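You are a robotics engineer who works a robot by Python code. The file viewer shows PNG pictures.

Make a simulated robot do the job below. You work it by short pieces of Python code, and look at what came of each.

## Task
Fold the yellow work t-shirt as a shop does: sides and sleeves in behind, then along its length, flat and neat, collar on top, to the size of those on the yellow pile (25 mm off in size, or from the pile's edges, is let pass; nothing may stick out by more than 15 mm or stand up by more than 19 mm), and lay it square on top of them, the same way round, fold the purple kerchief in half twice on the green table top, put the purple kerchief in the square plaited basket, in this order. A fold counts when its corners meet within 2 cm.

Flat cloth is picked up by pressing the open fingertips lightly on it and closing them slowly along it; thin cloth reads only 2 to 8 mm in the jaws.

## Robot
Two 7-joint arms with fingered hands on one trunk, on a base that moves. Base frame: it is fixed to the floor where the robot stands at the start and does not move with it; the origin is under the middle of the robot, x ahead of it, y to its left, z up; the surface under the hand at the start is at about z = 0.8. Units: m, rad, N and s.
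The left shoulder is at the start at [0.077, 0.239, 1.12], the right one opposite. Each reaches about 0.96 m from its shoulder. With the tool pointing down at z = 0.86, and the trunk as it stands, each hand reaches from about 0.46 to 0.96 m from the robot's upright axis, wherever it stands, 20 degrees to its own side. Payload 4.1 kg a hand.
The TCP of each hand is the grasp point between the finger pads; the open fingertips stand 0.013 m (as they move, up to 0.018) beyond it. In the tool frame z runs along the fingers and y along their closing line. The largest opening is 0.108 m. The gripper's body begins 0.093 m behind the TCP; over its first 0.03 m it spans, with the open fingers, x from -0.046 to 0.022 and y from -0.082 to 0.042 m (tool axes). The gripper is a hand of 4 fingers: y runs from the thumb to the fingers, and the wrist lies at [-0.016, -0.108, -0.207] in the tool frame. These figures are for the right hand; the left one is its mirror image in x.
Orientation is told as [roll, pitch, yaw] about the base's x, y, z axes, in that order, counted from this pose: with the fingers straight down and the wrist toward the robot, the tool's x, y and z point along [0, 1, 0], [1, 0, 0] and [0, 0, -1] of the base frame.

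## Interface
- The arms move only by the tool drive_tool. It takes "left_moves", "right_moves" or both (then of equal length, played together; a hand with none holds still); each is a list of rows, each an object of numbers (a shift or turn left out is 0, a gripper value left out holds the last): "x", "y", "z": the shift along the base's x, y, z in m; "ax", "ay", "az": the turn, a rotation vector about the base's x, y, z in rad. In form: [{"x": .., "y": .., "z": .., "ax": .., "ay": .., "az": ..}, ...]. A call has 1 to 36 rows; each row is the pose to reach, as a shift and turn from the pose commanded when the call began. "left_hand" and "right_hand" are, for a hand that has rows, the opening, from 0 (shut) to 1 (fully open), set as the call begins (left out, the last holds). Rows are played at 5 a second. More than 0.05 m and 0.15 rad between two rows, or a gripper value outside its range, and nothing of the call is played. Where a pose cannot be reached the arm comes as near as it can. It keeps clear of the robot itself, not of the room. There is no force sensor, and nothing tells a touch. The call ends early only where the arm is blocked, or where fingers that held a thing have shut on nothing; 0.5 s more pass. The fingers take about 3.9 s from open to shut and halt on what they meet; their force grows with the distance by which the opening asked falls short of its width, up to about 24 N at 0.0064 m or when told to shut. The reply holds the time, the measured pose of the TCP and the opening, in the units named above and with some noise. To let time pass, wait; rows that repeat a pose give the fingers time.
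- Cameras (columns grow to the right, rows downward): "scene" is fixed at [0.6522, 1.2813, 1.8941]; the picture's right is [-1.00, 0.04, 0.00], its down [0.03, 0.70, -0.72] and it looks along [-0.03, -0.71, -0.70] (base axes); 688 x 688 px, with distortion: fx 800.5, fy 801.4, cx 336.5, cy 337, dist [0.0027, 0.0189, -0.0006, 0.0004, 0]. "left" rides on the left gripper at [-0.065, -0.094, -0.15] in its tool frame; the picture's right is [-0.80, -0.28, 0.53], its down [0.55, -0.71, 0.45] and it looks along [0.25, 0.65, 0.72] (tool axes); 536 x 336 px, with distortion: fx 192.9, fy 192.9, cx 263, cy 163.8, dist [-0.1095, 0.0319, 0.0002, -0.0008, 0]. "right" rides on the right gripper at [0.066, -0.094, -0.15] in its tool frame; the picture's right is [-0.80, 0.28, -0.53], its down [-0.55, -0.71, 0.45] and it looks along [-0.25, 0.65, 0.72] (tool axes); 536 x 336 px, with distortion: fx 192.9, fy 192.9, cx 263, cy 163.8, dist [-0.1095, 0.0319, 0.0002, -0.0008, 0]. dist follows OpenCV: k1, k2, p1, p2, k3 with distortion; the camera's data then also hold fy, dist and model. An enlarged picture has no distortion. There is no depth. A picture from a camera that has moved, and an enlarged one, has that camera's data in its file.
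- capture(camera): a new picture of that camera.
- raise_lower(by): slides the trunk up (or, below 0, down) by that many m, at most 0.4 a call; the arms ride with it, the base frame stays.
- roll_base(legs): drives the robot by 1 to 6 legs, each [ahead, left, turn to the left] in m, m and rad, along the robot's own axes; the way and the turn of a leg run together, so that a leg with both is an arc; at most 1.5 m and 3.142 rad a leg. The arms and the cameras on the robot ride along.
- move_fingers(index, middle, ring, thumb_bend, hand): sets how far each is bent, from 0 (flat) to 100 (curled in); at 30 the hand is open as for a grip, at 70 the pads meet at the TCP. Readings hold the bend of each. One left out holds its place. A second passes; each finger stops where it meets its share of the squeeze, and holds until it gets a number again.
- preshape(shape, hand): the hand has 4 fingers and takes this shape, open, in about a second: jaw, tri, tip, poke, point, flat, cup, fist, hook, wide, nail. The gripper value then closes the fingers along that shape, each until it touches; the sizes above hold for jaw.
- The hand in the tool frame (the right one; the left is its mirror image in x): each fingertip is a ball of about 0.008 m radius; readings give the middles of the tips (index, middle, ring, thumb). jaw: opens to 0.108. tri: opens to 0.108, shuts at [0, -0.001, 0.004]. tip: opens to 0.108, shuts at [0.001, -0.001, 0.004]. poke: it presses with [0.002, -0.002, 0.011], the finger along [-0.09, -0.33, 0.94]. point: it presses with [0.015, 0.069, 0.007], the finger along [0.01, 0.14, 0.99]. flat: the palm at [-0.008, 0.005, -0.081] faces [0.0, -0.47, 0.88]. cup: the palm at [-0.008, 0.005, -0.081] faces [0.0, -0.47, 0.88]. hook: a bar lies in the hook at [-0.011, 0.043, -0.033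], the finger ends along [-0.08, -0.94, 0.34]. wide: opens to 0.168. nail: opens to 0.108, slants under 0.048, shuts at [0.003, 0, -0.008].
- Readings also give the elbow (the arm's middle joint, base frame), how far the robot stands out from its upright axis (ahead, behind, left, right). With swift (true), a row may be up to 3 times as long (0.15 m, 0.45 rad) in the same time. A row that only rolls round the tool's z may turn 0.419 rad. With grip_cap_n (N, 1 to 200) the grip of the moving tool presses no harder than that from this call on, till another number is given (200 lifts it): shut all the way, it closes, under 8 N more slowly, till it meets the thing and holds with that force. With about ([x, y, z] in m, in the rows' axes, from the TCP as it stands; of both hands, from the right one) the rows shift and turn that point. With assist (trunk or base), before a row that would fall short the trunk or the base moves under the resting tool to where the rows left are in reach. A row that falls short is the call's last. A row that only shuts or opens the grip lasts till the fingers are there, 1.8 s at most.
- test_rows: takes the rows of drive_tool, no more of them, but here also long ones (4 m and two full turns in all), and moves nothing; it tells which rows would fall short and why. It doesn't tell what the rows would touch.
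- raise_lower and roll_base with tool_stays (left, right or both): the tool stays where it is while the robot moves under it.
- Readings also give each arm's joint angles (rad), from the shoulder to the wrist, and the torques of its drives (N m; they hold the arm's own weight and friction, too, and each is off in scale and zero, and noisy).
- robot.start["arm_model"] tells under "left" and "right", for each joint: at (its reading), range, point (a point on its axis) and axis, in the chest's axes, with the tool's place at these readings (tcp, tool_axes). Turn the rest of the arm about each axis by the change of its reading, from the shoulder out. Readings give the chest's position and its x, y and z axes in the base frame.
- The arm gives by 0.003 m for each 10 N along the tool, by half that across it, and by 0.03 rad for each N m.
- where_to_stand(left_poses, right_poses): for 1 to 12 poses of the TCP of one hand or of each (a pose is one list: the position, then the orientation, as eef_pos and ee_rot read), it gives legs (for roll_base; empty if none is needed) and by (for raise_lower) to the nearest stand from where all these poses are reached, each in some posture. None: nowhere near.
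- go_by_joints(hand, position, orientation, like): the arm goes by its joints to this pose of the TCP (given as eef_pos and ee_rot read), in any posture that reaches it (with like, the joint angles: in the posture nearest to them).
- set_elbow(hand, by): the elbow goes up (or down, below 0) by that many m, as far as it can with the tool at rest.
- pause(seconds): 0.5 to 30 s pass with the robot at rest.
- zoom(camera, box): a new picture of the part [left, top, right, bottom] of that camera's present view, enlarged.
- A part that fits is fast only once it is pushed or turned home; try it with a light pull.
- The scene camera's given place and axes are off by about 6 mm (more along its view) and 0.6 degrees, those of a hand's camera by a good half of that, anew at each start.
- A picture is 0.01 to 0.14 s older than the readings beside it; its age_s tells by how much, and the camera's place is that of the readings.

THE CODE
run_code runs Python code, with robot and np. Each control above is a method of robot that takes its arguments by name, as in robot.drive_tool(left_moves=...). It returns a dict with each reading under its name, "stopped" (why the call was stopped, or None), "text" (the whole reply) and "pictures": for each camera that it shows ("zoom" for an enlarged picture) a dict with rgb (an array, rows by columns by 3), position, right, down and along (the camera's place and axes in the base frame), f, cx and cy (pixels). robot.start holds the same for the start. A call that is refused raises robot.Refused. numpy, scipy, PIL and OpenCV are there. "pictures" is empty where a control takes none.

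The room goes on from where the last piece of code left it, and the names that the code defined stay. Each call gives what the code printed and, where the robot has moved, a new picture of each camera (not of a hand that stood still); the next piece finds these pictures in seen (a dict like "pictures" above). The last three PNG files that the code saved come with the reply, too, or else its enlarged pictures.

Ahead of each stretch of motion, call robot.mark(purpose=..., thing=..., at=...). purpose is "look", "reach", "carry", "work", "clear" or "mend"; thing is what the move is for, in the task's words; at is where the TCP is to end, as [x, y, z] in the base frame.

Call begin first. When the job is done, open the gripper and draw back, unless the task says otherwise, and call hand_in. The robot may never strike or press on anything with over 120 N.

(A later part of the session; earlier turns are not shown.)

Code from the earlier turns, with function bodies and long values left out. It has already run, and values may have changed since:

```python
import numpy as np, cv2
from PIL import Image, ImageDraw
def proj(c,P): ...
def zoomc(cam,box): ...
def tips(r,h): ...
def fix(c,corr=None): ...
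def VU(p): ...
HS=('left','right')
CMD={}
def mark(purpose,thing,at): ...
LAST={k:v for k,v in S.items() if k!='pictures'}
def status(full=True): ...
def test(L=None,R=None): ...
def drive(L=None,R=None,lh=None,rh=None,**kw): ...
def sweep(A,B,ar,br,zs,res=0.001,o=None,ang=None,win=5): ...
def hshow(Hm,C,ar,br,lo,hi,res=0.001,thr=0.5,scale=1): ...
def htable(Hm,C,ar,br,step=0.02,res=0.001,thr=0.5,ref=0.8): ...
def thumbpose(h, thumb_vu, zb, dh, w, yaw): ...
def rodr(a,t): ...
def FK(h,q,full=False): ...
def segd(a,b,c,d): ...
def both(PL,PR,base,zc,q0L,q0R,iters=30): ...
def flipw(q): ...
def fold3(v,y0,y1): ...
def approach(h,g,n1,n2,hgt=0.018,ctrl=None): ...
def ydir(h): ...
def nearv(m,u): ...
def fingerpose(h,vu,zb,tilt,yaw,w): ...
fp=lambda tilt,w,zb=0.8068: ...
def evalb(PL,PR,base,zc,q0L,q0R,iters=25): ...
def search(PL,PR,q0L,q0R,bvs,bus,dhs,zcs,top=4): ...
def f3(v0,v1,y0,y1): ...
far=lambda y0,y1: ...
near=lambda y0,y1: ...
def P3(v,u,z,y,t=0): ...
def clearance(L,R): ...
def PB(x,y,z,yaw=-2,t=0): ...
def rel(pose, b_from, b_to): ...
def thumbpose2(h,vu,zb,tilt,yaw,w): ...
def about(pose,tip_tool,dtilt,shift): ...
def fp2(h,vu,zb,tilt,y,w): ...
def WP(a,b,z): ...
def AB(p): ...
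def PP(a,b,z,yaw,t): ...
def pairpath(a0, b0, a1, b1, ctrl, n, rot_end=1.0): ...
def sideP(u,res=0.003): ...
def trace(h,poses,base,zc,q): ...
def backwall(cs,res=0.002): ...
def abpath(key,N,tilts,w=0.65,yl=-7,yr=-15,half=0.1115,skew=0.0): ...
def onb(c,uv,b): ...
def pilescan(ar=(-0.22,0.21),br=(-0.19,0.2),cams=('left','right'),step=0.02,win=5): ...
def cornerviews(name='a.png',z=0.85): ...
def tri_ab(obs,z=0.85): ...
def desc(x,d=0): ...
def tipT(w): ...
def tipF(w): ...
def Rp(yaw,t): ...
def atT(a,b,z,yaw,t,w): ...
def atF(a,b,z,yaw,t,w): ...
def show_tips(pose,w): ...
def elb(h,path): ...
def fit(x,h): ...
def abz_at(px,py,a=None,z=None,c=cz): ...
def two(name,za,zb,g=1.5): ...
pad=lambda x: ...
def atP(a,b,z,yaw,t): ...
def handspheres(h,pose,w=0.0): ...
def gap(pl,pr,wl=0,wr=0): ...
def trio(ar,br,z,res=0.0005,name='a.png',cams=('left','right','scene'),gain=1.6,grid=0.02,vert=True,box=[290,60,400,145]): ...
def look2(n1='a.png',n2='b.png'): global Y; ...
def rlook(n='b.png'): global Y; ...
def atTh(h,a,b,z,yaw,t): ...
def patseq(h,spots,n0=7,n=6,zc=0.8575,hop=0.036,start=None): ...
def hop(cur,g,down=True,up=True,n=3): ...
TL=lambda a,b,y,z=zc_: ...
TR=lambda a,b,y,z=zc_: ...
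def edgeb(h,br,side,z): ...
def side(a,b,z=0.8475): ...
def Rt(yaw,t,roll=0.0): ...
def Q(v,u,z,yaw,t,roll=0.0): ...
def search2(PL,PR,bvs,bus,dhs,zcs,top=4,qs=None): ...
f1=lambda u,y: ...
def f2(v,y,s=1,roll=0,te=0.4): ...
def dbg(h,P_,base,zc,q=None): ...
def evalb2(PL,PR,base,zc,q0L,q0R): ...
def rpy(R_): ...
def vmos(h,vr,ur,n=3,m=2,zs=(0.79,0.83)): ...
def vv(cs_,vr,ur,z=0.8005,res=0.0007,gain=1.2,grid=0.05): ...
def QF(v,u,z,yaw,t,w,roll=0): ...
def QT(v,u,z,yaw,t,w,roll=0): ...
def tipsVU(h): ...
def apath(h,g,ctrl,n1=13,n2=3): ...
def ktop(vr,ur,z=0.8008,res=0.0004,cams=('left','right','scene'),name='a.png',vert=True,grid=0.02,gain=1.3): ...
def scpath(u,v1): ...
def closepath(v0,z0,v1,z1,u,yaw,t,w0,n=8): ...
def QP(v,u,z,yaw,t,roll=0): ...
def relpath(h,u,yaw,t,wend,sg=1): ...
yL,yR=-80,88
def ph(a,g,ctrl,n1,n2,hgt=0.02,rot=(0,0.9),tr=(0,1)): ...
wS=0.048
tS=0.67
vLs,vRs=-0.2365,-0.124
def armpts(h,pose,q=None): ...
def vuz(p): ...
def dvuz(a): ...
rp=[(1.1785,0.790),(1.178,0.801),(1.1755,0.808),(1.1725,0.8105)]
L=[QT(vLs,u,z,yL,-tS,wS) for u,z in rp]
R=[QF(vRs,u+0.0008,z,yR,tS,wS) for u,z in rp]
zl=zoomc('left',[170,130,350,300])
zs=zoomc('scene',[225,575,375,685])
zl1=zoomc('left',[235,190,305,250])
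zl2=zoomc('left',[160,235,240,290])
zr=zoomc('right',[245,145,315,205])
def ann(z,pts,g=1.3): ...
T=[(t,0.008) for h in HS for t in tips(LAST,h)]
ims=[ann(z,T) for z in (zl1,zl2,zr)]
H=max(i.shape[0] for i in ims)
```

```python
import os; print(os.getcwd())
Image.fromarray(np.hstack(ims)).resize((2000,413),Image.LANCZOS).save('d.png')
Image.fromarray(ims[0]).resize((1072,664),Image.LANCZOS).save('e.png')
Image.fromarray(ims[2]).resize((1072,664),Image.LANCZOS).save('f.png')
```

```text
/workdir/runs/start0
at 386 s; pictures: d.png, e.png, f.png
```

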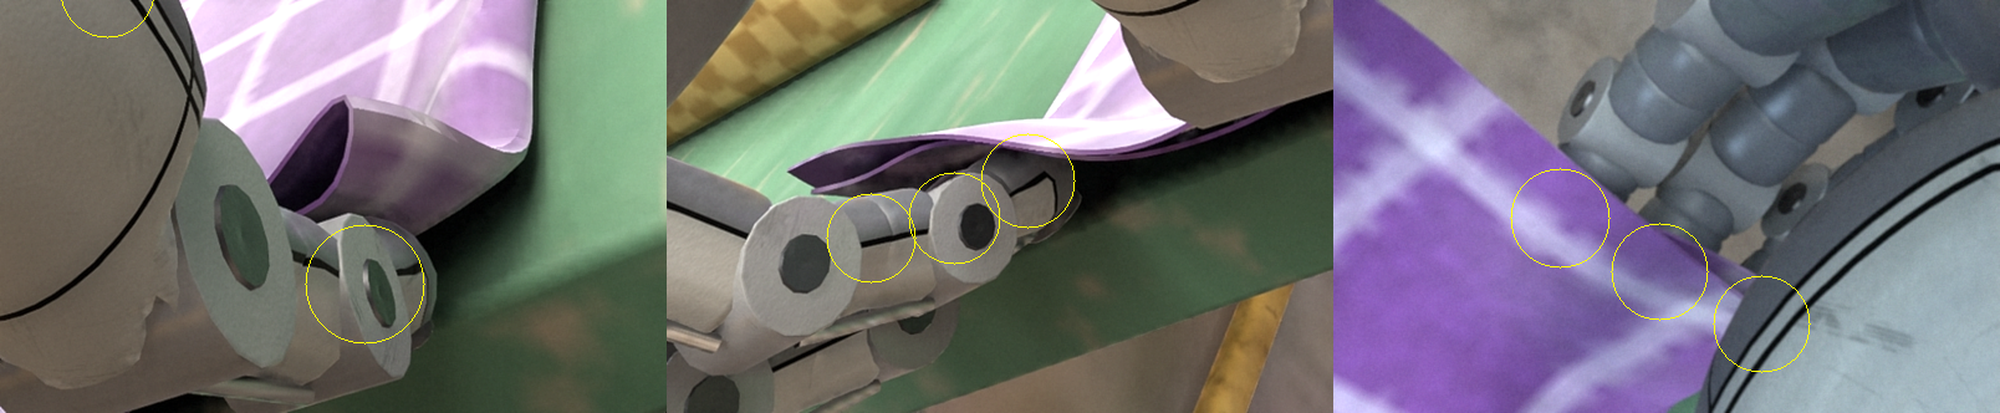

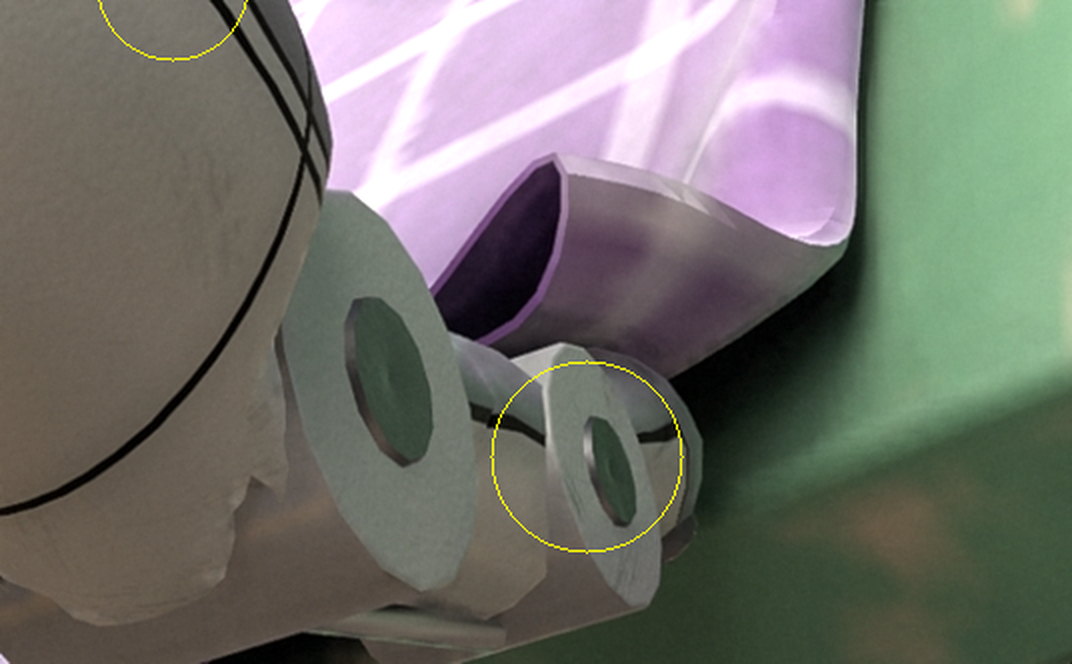

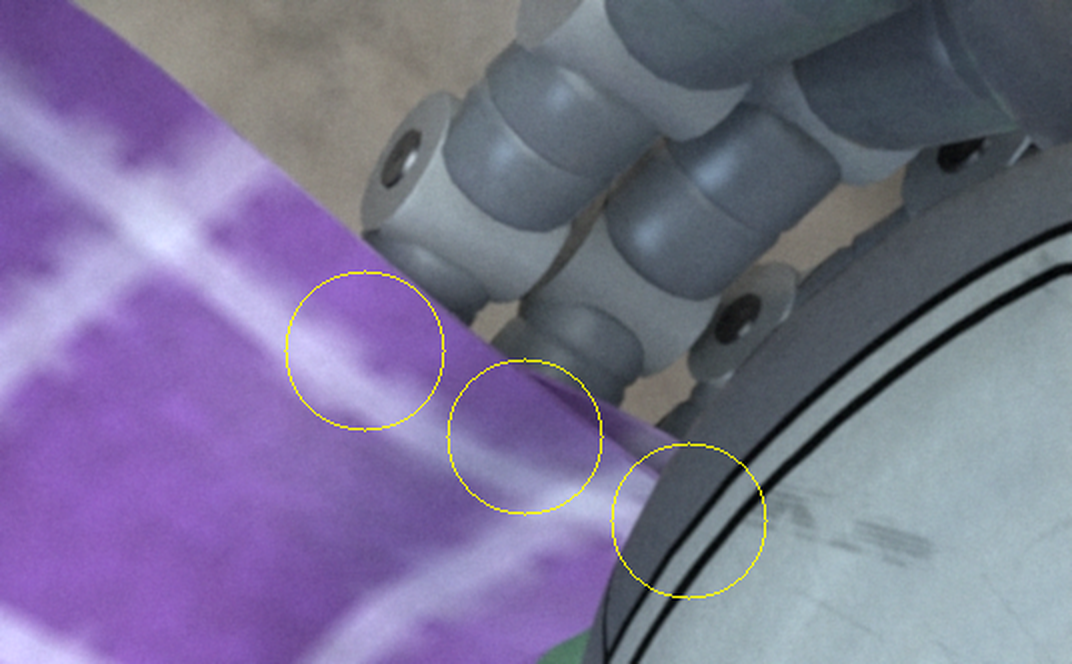

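```python
L=[];R=[]
for i in range(1,11):
    w=max(0,wS-0.0056*i); k=1-w/wS
    L.append(QT(vLs+0.001*k,1.1725+0.0005*k,0.8105+0.001*k,yL,-tS,w)); R.append(QF(vRs,1.1733+0.0005*k,0.8105+0.001*k,yR,tS,w))
mark('reach','purple kerchief, left corners',L[-1][0])
r=drive(L,R,0,0,grip_cap_n=10)
status(False); print(tipsVU('left'), tipsVU('right'))
zl=zoomc('left',[180,150,330,280]); zr=zoomc('right',[196,140,326,260]); two('c.png',zl['rgb'],zr['rgb'],1.2)
Z=ktop((-0.30,-0.07),(0.82,1.24),res=0.0005,vert=True,gain=1.0,cams=('right','scene'))
```

```text
t 388.1 stopped None base vu [-0.7692  1.0754] dh 0.079 chest z 1.2692
  left vu [-0.2357  1.17  ] z 0.8198 rot [-0.005 -0.67  -1.588] w 0.0 err [-0.0007  0.0015  0.001 ] tipz [0.8106 0.8093 0.8112 0.8013]
  right vu [-0.1244  1.1716] z 0.8204 rot [-0.002  0.668  1.344] w 0.0 err [0.     0.0016 0.0008] tipz [0.8062 0.8067 0.8125 0.8167]
[[-0.245   1.1638  0.8186]
 [-0.2251  1.1667  0.8173]
 [-0.2074  1.1744  0.8192]
 [-0.2373  1.1766  0.8093]] [[-0.1334  1.171   0.8142]
 [-0.114   1.1694  0.8147]
 [-0.0979  1.1696  0.8205]
 [-0.1249  1.1608  0.8247]]
{'right': array([-0.194,  1.193,  0.997]), 'scene': array([-0.302,  1.667,  1.89 ])}
at 388 s; pictures: scene, right, left, c.png, a.png
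```

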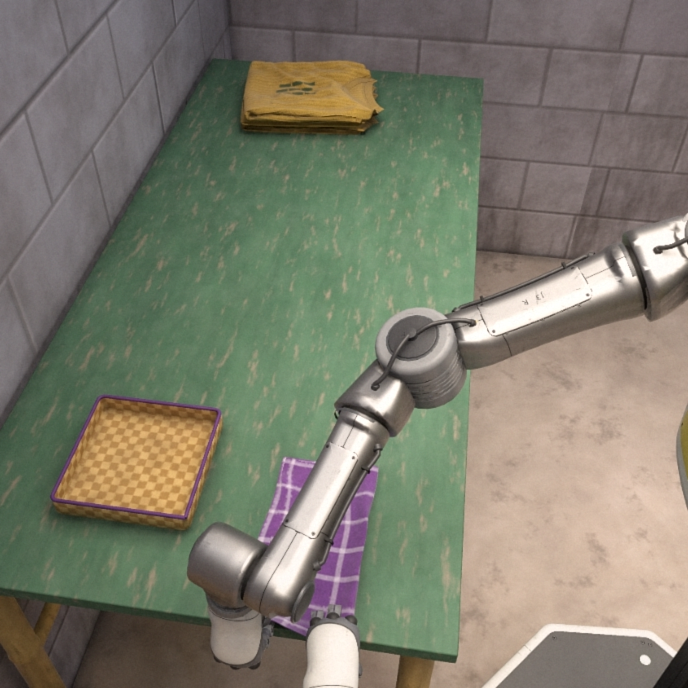

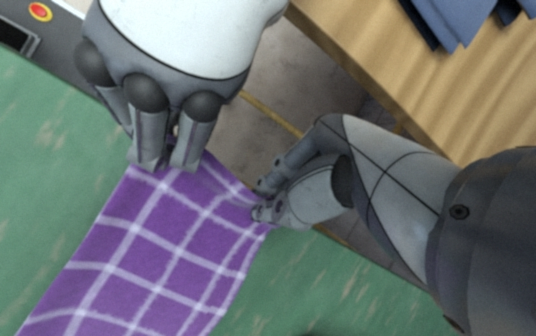

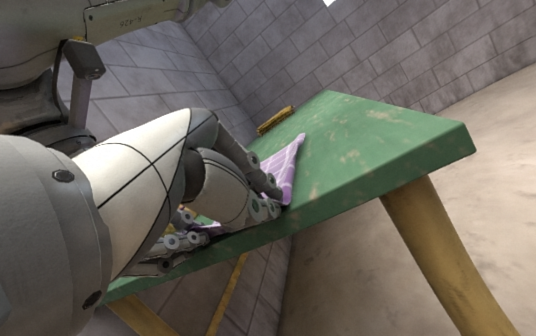

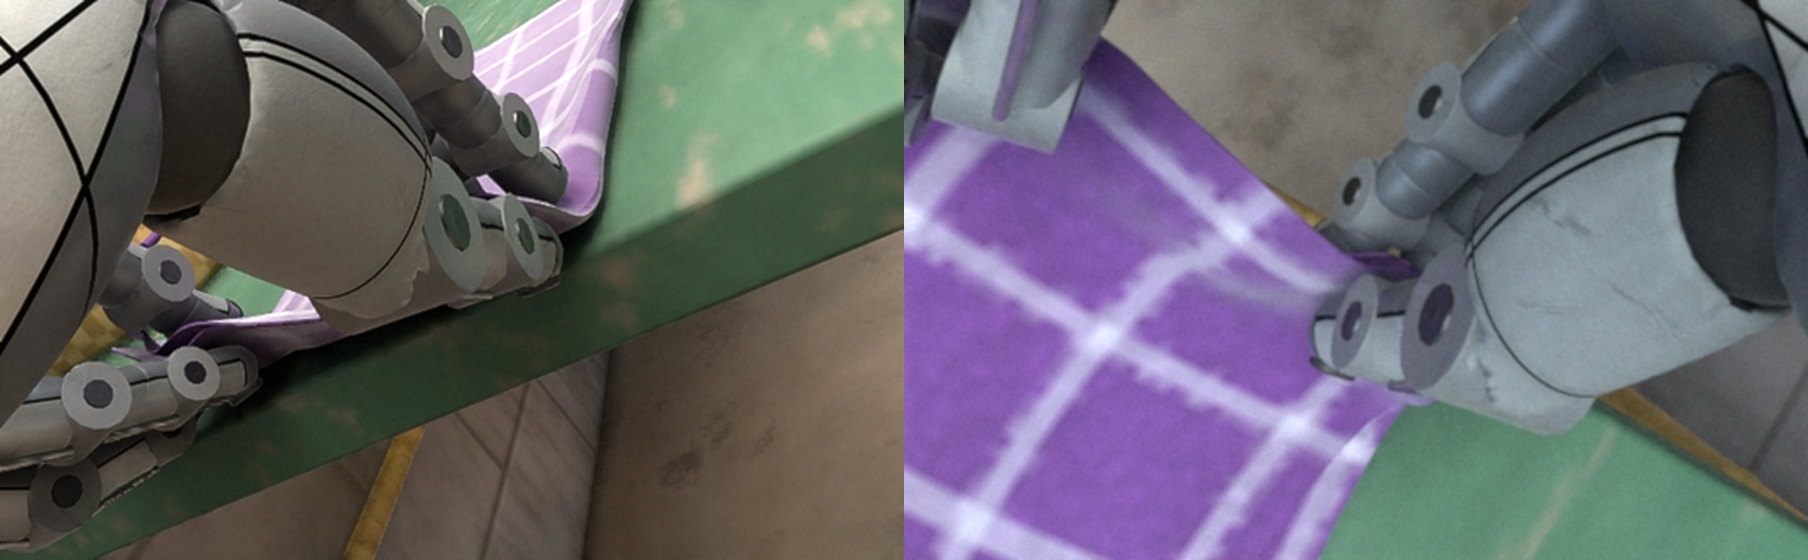

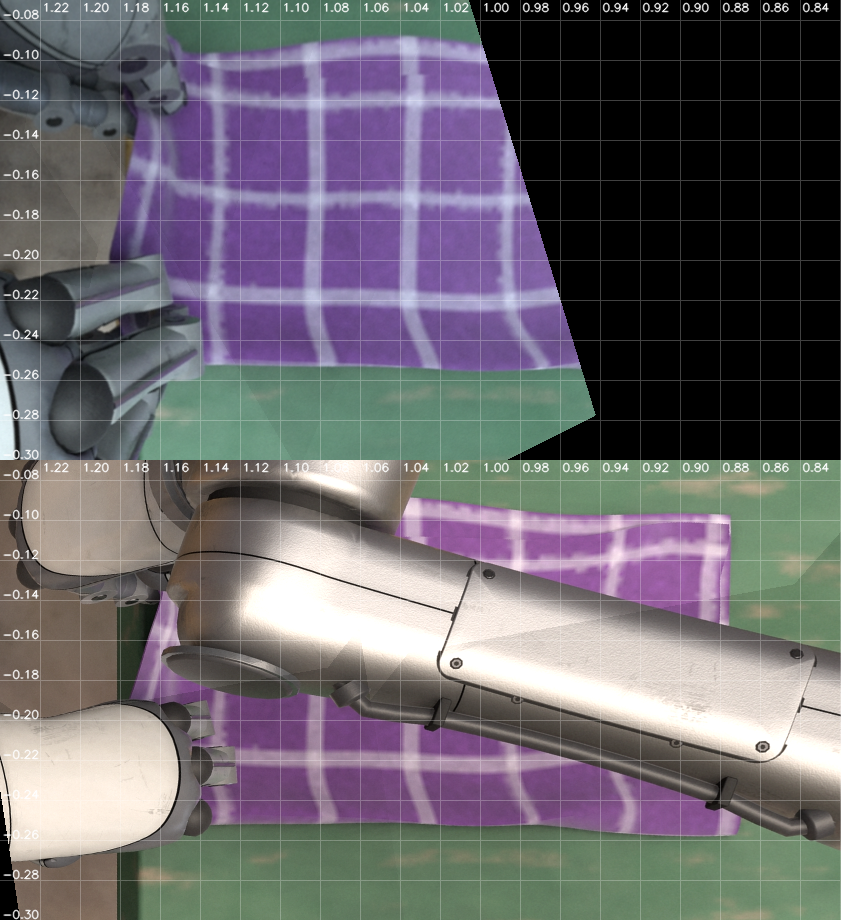

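```python
for h in HS:
    p=CMD[h][0]+CMD[h][1]@np.array([0,0,0.004]); print(h,VU(p),p[2])
arc2=[(1.163,0.828,-0.63),(1.155,0.843,-0.57),(1.142,0.861,-0.49),(1.124,0.879,-0.40),(1.102,0.894,-0.31),(1.078,0.904,-0.22),(1.054,0.909,-0.13),(1.032,0.910,-0.05),
     (1.010,0.906,0.04),(0.987,0.897,0.13),(0.964,0.884,0.22),(0.944,0.868,0.30),(0.927,0.851,0.37),(0.914,0.836,0.42),(0.905,0.826,0.44),(0.897,0.818,0.44)]
vL2,vR2=-0.2348,-0.1245
L=[QP(vL2,u,z,yL,t) for u,z,t in arc2]; R=[QP(vR2,u+0.001,z,yR,-t) for u,z,t in arc2]
print([float(gap(a,b)[0]) for a,b in zip(L,R)]); clearance(L,R)
print(test(L,R)); elb('left',L); elb('right',R)
```

```text
left [-0.2343  1.1662] 0.8156840662304117
right [-0.1242  1.1675] 0.8164678878962925
[0.048, 0.047, 0.045, 0.043, 0.041, 0.039, 0.037, 0.035, 0.033, 0.031, 0.029, 0.027, 0.026, 0.025, 0.025, 0.025]
clearance [0.11 0.11 0.11 0.11 0.11 0.11 0.11 0.11 0.11 0.11 0.11 0.11 0.1  0.1  0.1  0.1 ]
L steps [0.027 0.09 ]
R steps [0.027 0.09 ]
every row is in reach
True
left 0 [ 0.59  0.79 -0.94  1.7   2.18 -0.61 -1.36] 0.0 elbow [-0.512   1.5681] 1.054 wrist [-0.2556  1.3743] 0.935
left 3 [ 1.03  0.88 -1.46  1.95  1.66 -0.25 -0.56] 0.0 elbow [-0.4254  1.5657] 1.173 wrist [-0.2504  1.3059] 1.031
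left 6 [ 1.18  0.7  -1.5   1.96  1.13 -0.56  0.12] 0.0 elbow [-0.3708  1.4967] 1.188 wrist [-0.2422  1.1894] 1.104
left 9 [ 1.32  0.43 -1.54  1.79  1.19 -0.82  0.23] 0.0 elbow [-0.3276  1.3887] 1.201 wrist [-0.2327  1.0686] 1.12
left 12 [ 1.38  0.11 -1.59  1.43  1.32 -0.98  0.17] 0.0 elbow [-0.3259  1.265 ] 1.192 wrist [-0.2231  0.9541] 1.087
left 15 [ 1.36 -0.06 -1.61  1.19  1.36 -1.03  0.09] 0.0 elbow [-0.3453  1.2071] 1.169 wrist [-0.2202  0.9078] 1.055
right 0 [ 1.28  0.13 -1.43  1.    1.36 -1.28 -0.32] 0.0 elbow [-0.3069  0.9374] 1.158 wrist [-0.107   1.2002] 1.062
right 3 [ 1.23  0.43 -1.32  1.41  1.37 -1.19 -0.26] 0.0 elbow [-0.2913  0.8213] 1.174 wrist [-0.1088  1.1069] 1.115
right 6 [ 1.09  0.72 -1.16  1.65  1.47 -1.04 -0.4 ] 0.0 elbow [-0.3203  0.7042] 1.17 wrist [-0.111   0.9745] 1.132
right 9 [ 0.9   0.87 -0.99  1.67  1.72 -0.91 -0.75] 0.0 elbow [-0.3709  0.6316] 1.145 wrist [-0.113   0.8529] 1.092
right 12 [ 0.68  0.87 -0.77  1.46  2.02 -0.98 -1.23] 0.0 elbow [-0.4163  0.6116] 1.096 wrist [-0.1145  0.7504] 1.009
right 15 [ 0.61  0.81 -0.65  1.29  2.08 -1.1  -1.42] 0.0 elbow [-0.4291  0.621 ] 1.069 wrist [-0.1149  0.7098] 0.963
at 388 s; pictures: scene
```

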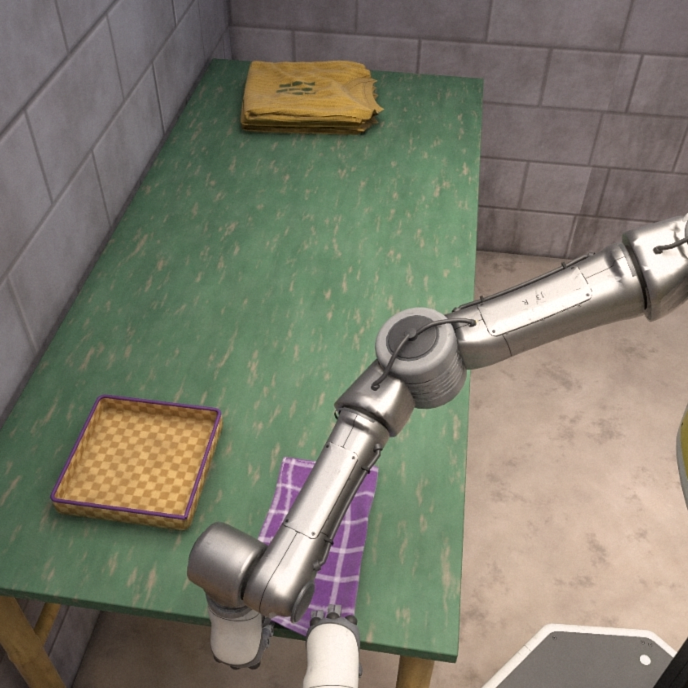

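```python
mark('work','purple kerchief, second fold',L[-1][0])
r=drive(L[:6],R[:6])
status(False); print(tipsVU('left'), tipsVU('right'))
zl=zoomc('left',[170,130,370,320]); zr=zoomc('right',[136,110,356,320]); two('c.png',zl['rgb'],zr['rgb'],1.3)
zs=zoomc('scene',[220,430,420,650]); Image.fromarray(zs['rgb']).save('b.png')
```

```text
t 390.3 stopped None base vu [-0.7692  1.0754] dh 0.079 chest z 1.269
  left vu [-0.235   1.0809] z 0.9088 rot [-0.004 -0.22  -1.587] w 0.0 err [0.0004 0.002  0.0009] tipz [0.8979 0.8962 0.9    0.8942]
  right vu [-0.1251  1.0806] z 0.9093 rot [-0.004  0.22   1.344] w 0.0 err [-0.0005  0.0008  0.0014] tipz [0.896  0.8952 0.901  0.8988]
[[-0.2458  1.0777  0.9059]
 [-0.2248  1.0796  0.9042]
 [-0.2068  1.0857  0.908 ]
 [-0.2372  1.0913  0.9022]] [[-0.1348  1.0835  0.904 ]
 [-0.1152  1.0812  0.9032]
 [-0.0985  1.0787  0.909 ]
 [-0.1257  1.0704  0.9068]]
at 391 s; pictures: scene, right, left, c.png, b.png
```

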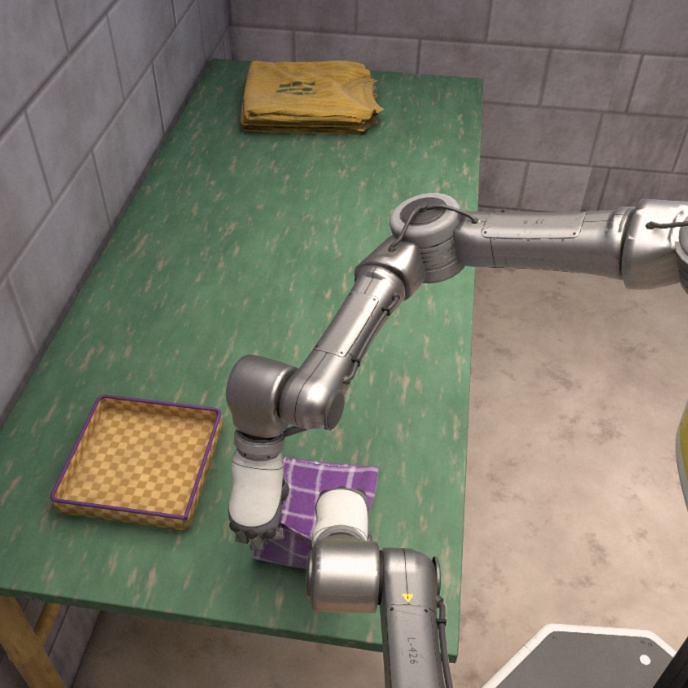

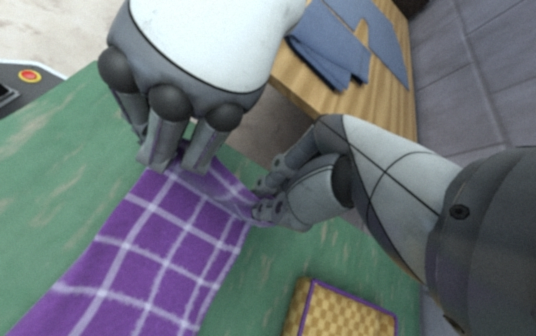

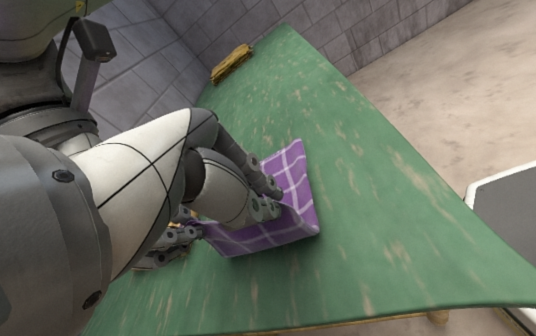

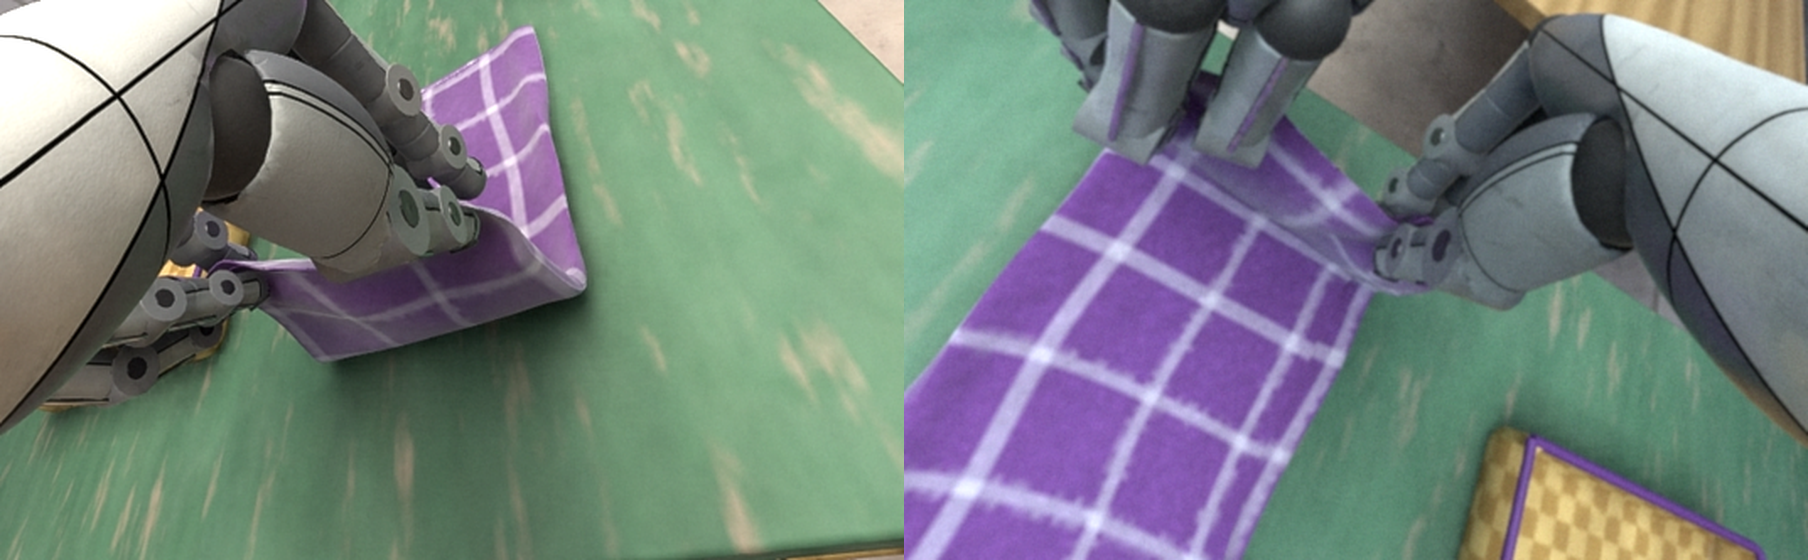

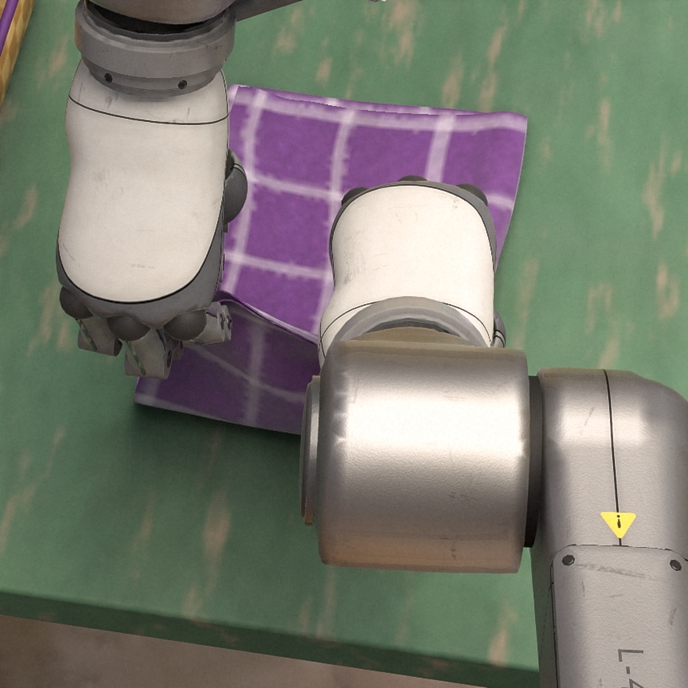

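```python
mark('work','purple kerchief, second fold',L[-1][0])
r=drive(L[6:14],R[6:14])
status(False); print(tipsVU('left'), tipsVU('right'))
zl=zoomc('left',[150,130,370,335]); zr=zoomc('right',[136,90,356,320]); two('c.png',zl['rgb'],zr['rgb'],1.3)
Z=ktop((-0.29,-0.06),(0.84,1.08),res=0.0004,vert=False,gain=1.1)
```

```text
t 393.6 stopped None base vu [-0.7692  1.0754] dh 0.079 chest z 1.2687
  left vu [-0.2348  0.9139] z 0.8393 rot [-0.007  0.414 -1.594] w 0.0 err [ 0.      0.0015 -0.0004] tipz [0.8282 0.8258 0.8304 0.8323]
  right vu [-0.1252  0.9144] z 0.8401 rot [-0.003 -0.421  1.344] w 0.0 err [-0.0004  0.0011  0.0004] tipz [0.8294 0.8278 0.8313 0.824 ]
[[-0.246   0.9127  0.8362]
 [-0.2252  0.9158  0.8338]
 [-0.2066  0.919   0.8384]
 [-0.2373  0.9261  0.8403]] [[-0.1348  0.92    0.8374]
 [-0.1152  0.9185  0.8358]
 [-0.0986  0.9129  0.8393]
 [-0.1257  0.9078  0.832 ]]
{'left': array([-0.301,  0.928,  1.016]), 'right': array([-0.2  ,  0.769,  0.938]), 'scene': array([-0.302,  1.667,  1.89 ])}
at 395 s; pictures: scene, right, left, c.png, a.png
```

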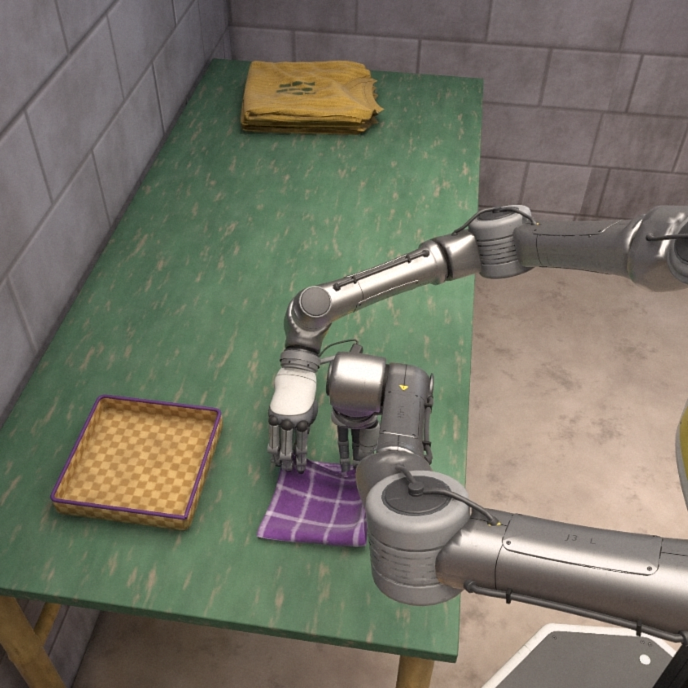

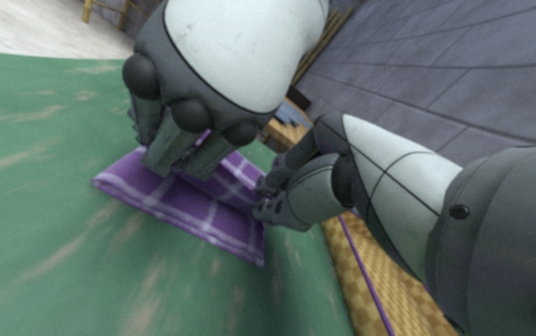

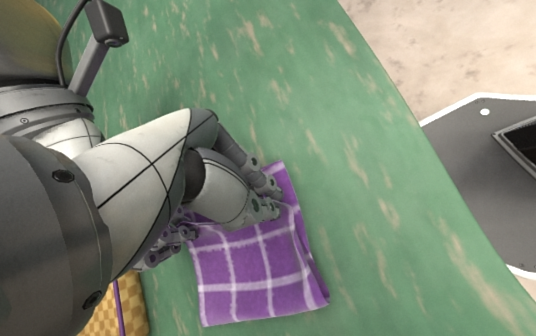

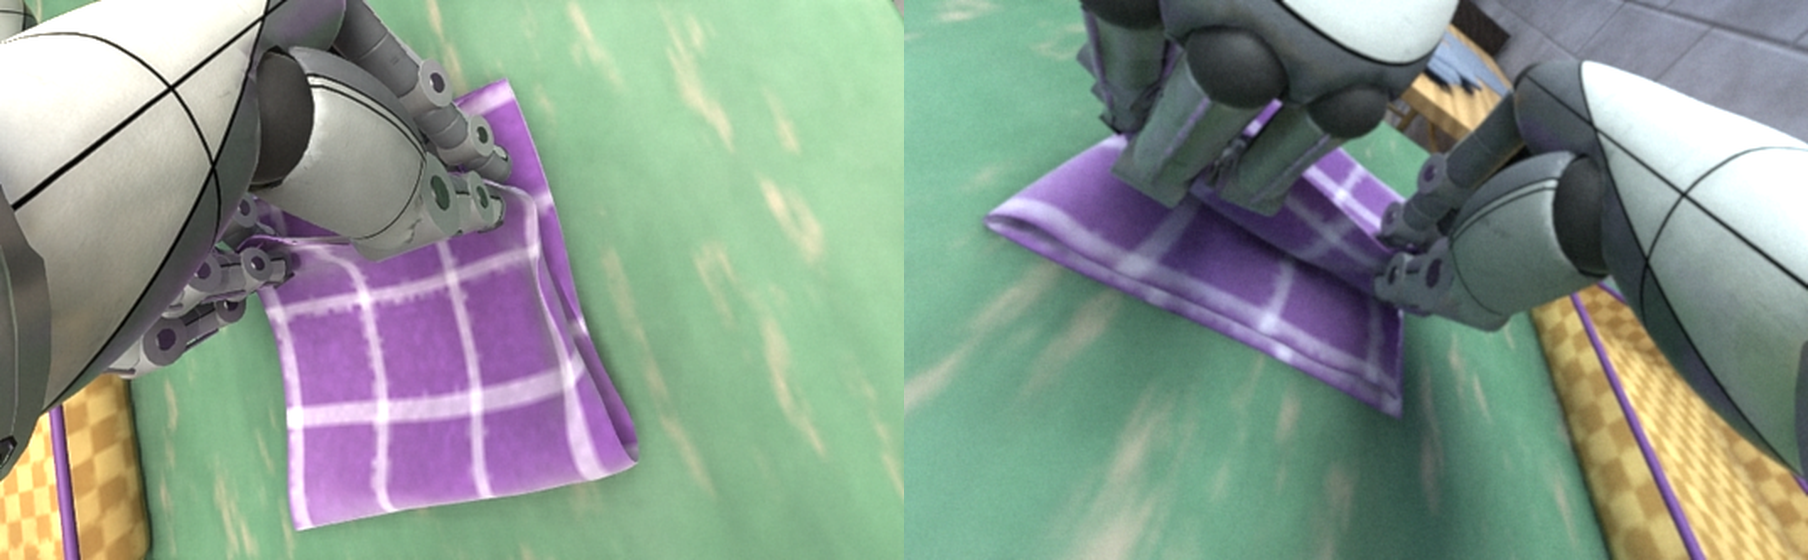

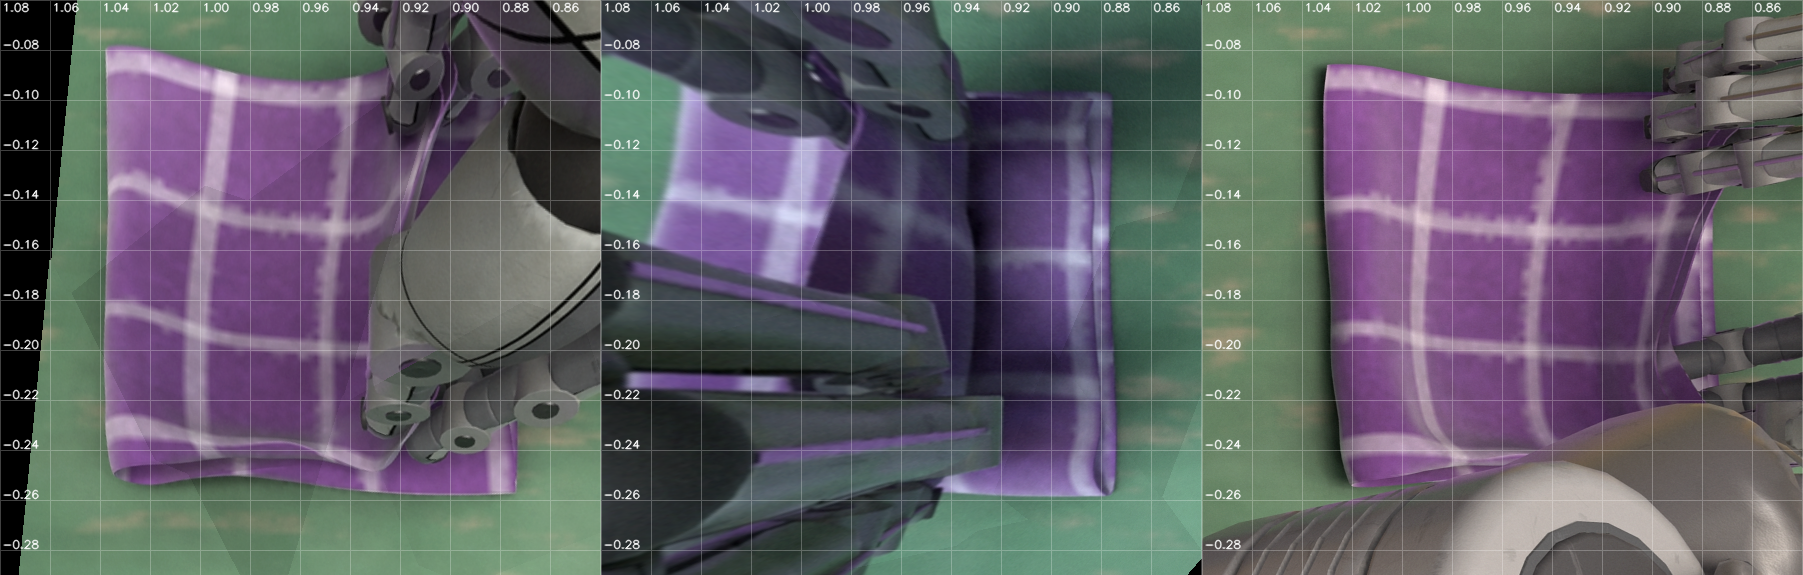

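```python
L=[QP(-0.2350,0.906,0.830,yL,0.44),QP(-0.2355,0.899,0.8255,yL,0.44),QP(-0.2355,0.895,0.8235,yL,0.44)]
R=[QP(-0.1245,0.908,0.829,yR,-0.44),QP(-0.1245,0.901,0.823,yR,-0.44),QP(-0.1245,0.8975,0.8205,yR,-0.44)]
mark('work','purple kerchief, second fold',L[-1][0])
r=drive(L,R)
status(False); print(tipsVU('left'), tipsVU('right'))
zl=zoomc('left',[150,130,370,335]); zr=zoomc('right',[136,120,316,290]); two('c.png',zl['rgb'],zr['rgb'],1.3)
Z=ktop((-0.29,-0.06),(0.84,1.08),res=0.0004,vert=False,gain=1.1)
```

```text
t 395.7 stopped None base vu [-0.7692  1.0754] dh 0.079 chest z 1.2687
  left vu [-0.2352  0.8946] z 0.8267 rot [-0.007  0.44  -1.593] w 0.0 err [ 0.0002  0.0012 -0.0004] tipz [0.8156 0.8132 0.8174 0.82  ]
  right vu [-0.1246  0.8968] z 0.8250 rot [ 0.003 -0.44   1.34 ] w 0.0 err [0.0001 0.001  0.0009] tipz [0.8144 0.8127 0.816  0.8087]
[[-0.2464  0.8934  0.8236]
 [-0.2257  0.8966  0.8212]
 [-0.2078  0.8995  0.8254]
 [-0.2377  0.9067  0.828 ]] [[-0.1342  0.9025  0.8224]
 [-0.1147  0.901   0.8207]
 [-0.098   0.8952  0.824 ]
 [-0.1252  0.8903  0.8167]]
{'left': array([-0.3  ,  0.904,  1.004]), 'right': array([-0.2  ,  0.749,  0.921]), 'scene': array([-0.302,  1.667,  1.89 ])}
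at 396 s; pictures: scene, right, left, c.png, a.png
```

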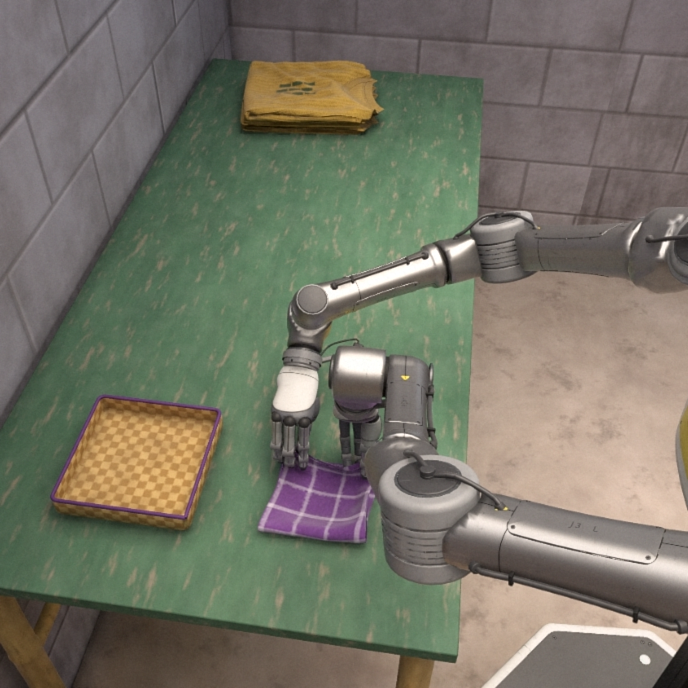

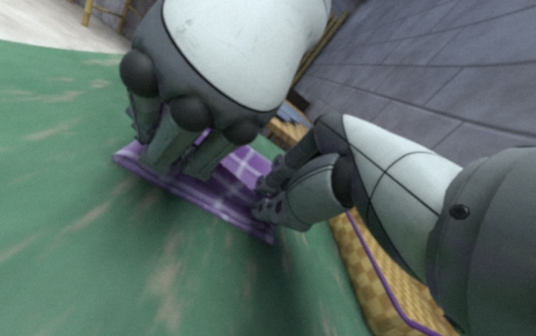

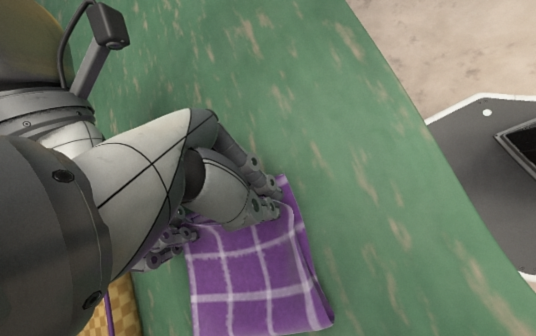

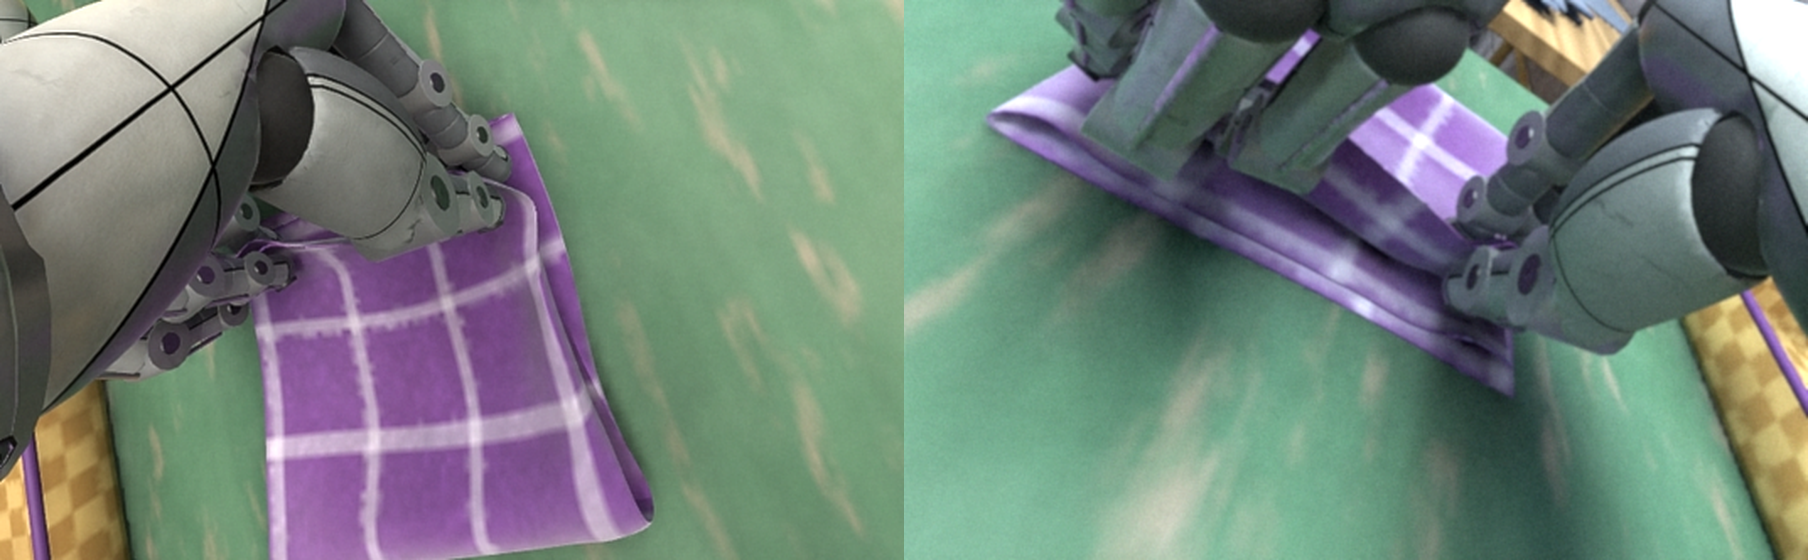

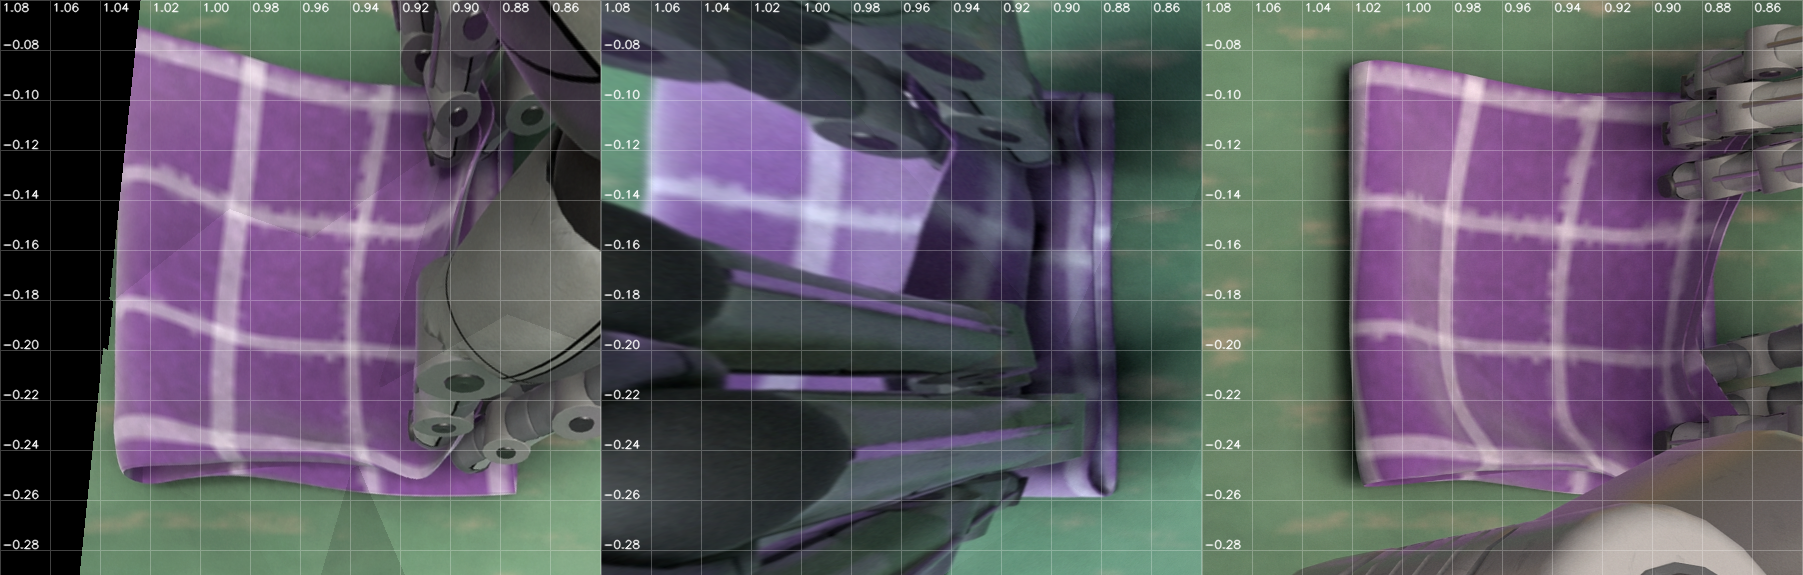

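```python
L=[QP(-0.2355,0.896,0.8235,yL,0.44),QP(-0.2355,0.897,0.8230,yL,0.44)]
R=[QP(-0.1245,0.902,0.8200,yR,-0.44),QP(-0.1245,0.906,0.8190,yR,-0.44)]
mark('work','purple kerchief, second fold',L[-1][0])
r=drive(L,R)
status(False); print(tipsVU('left'), tipsVU('right'))
zl=zoomc('left',[160,190,260,280]); zr=zoomc('right',[216,160,306,260]); two('c.png',zl['rgb'],zr['rgb'],1.5)
Z=ktop((-0.29,-0.06),(0.84,1.08),res=0.0004,vert=False,gain=1.1)
```

```text
t 397.4 stopped None base vu [-0.7692  1.0754] dh 0.079 chest z 1.2681
  left vu [-0.2355  0.898 ] z 0.8268 rot [-0.007  0.438 -1.593] w 0.0 err [0.0002 0.0026 0.0002] tipz [0.8157 0.8133 0.8187 0.8201]
  right vu [-0.125  0.905] z 0.8237 rot [ 0.003 -0.44   1.34 ] w 0.0 err [-0.0003  0.0008  0.0011] tipz [0.8131 0.8114 0.8147 0.8074]
[[-0.2467  0.8968  0.8237]
 [-0.2259  0.9     0.8213]
 [-0.2081  0.9031  0.8267]
 [-0.238   0.9101  0.8281]] [[-0.1346  0.9107  0.8211]
 [-0.115   0.9092  0.8194]
 [-0.0984  0.9034  0.8227]
 [-0.1255  0.8985  0.8154]]
{'left': array([-0.301,  0.908,  1.004]), 'right': array([-0.2  ,  0.758,  0.919]), 'scene': array([-0.302,  1.667,  1.89 ])}
at 397 s; pictures: scene, right, left, c.png, a.png
```

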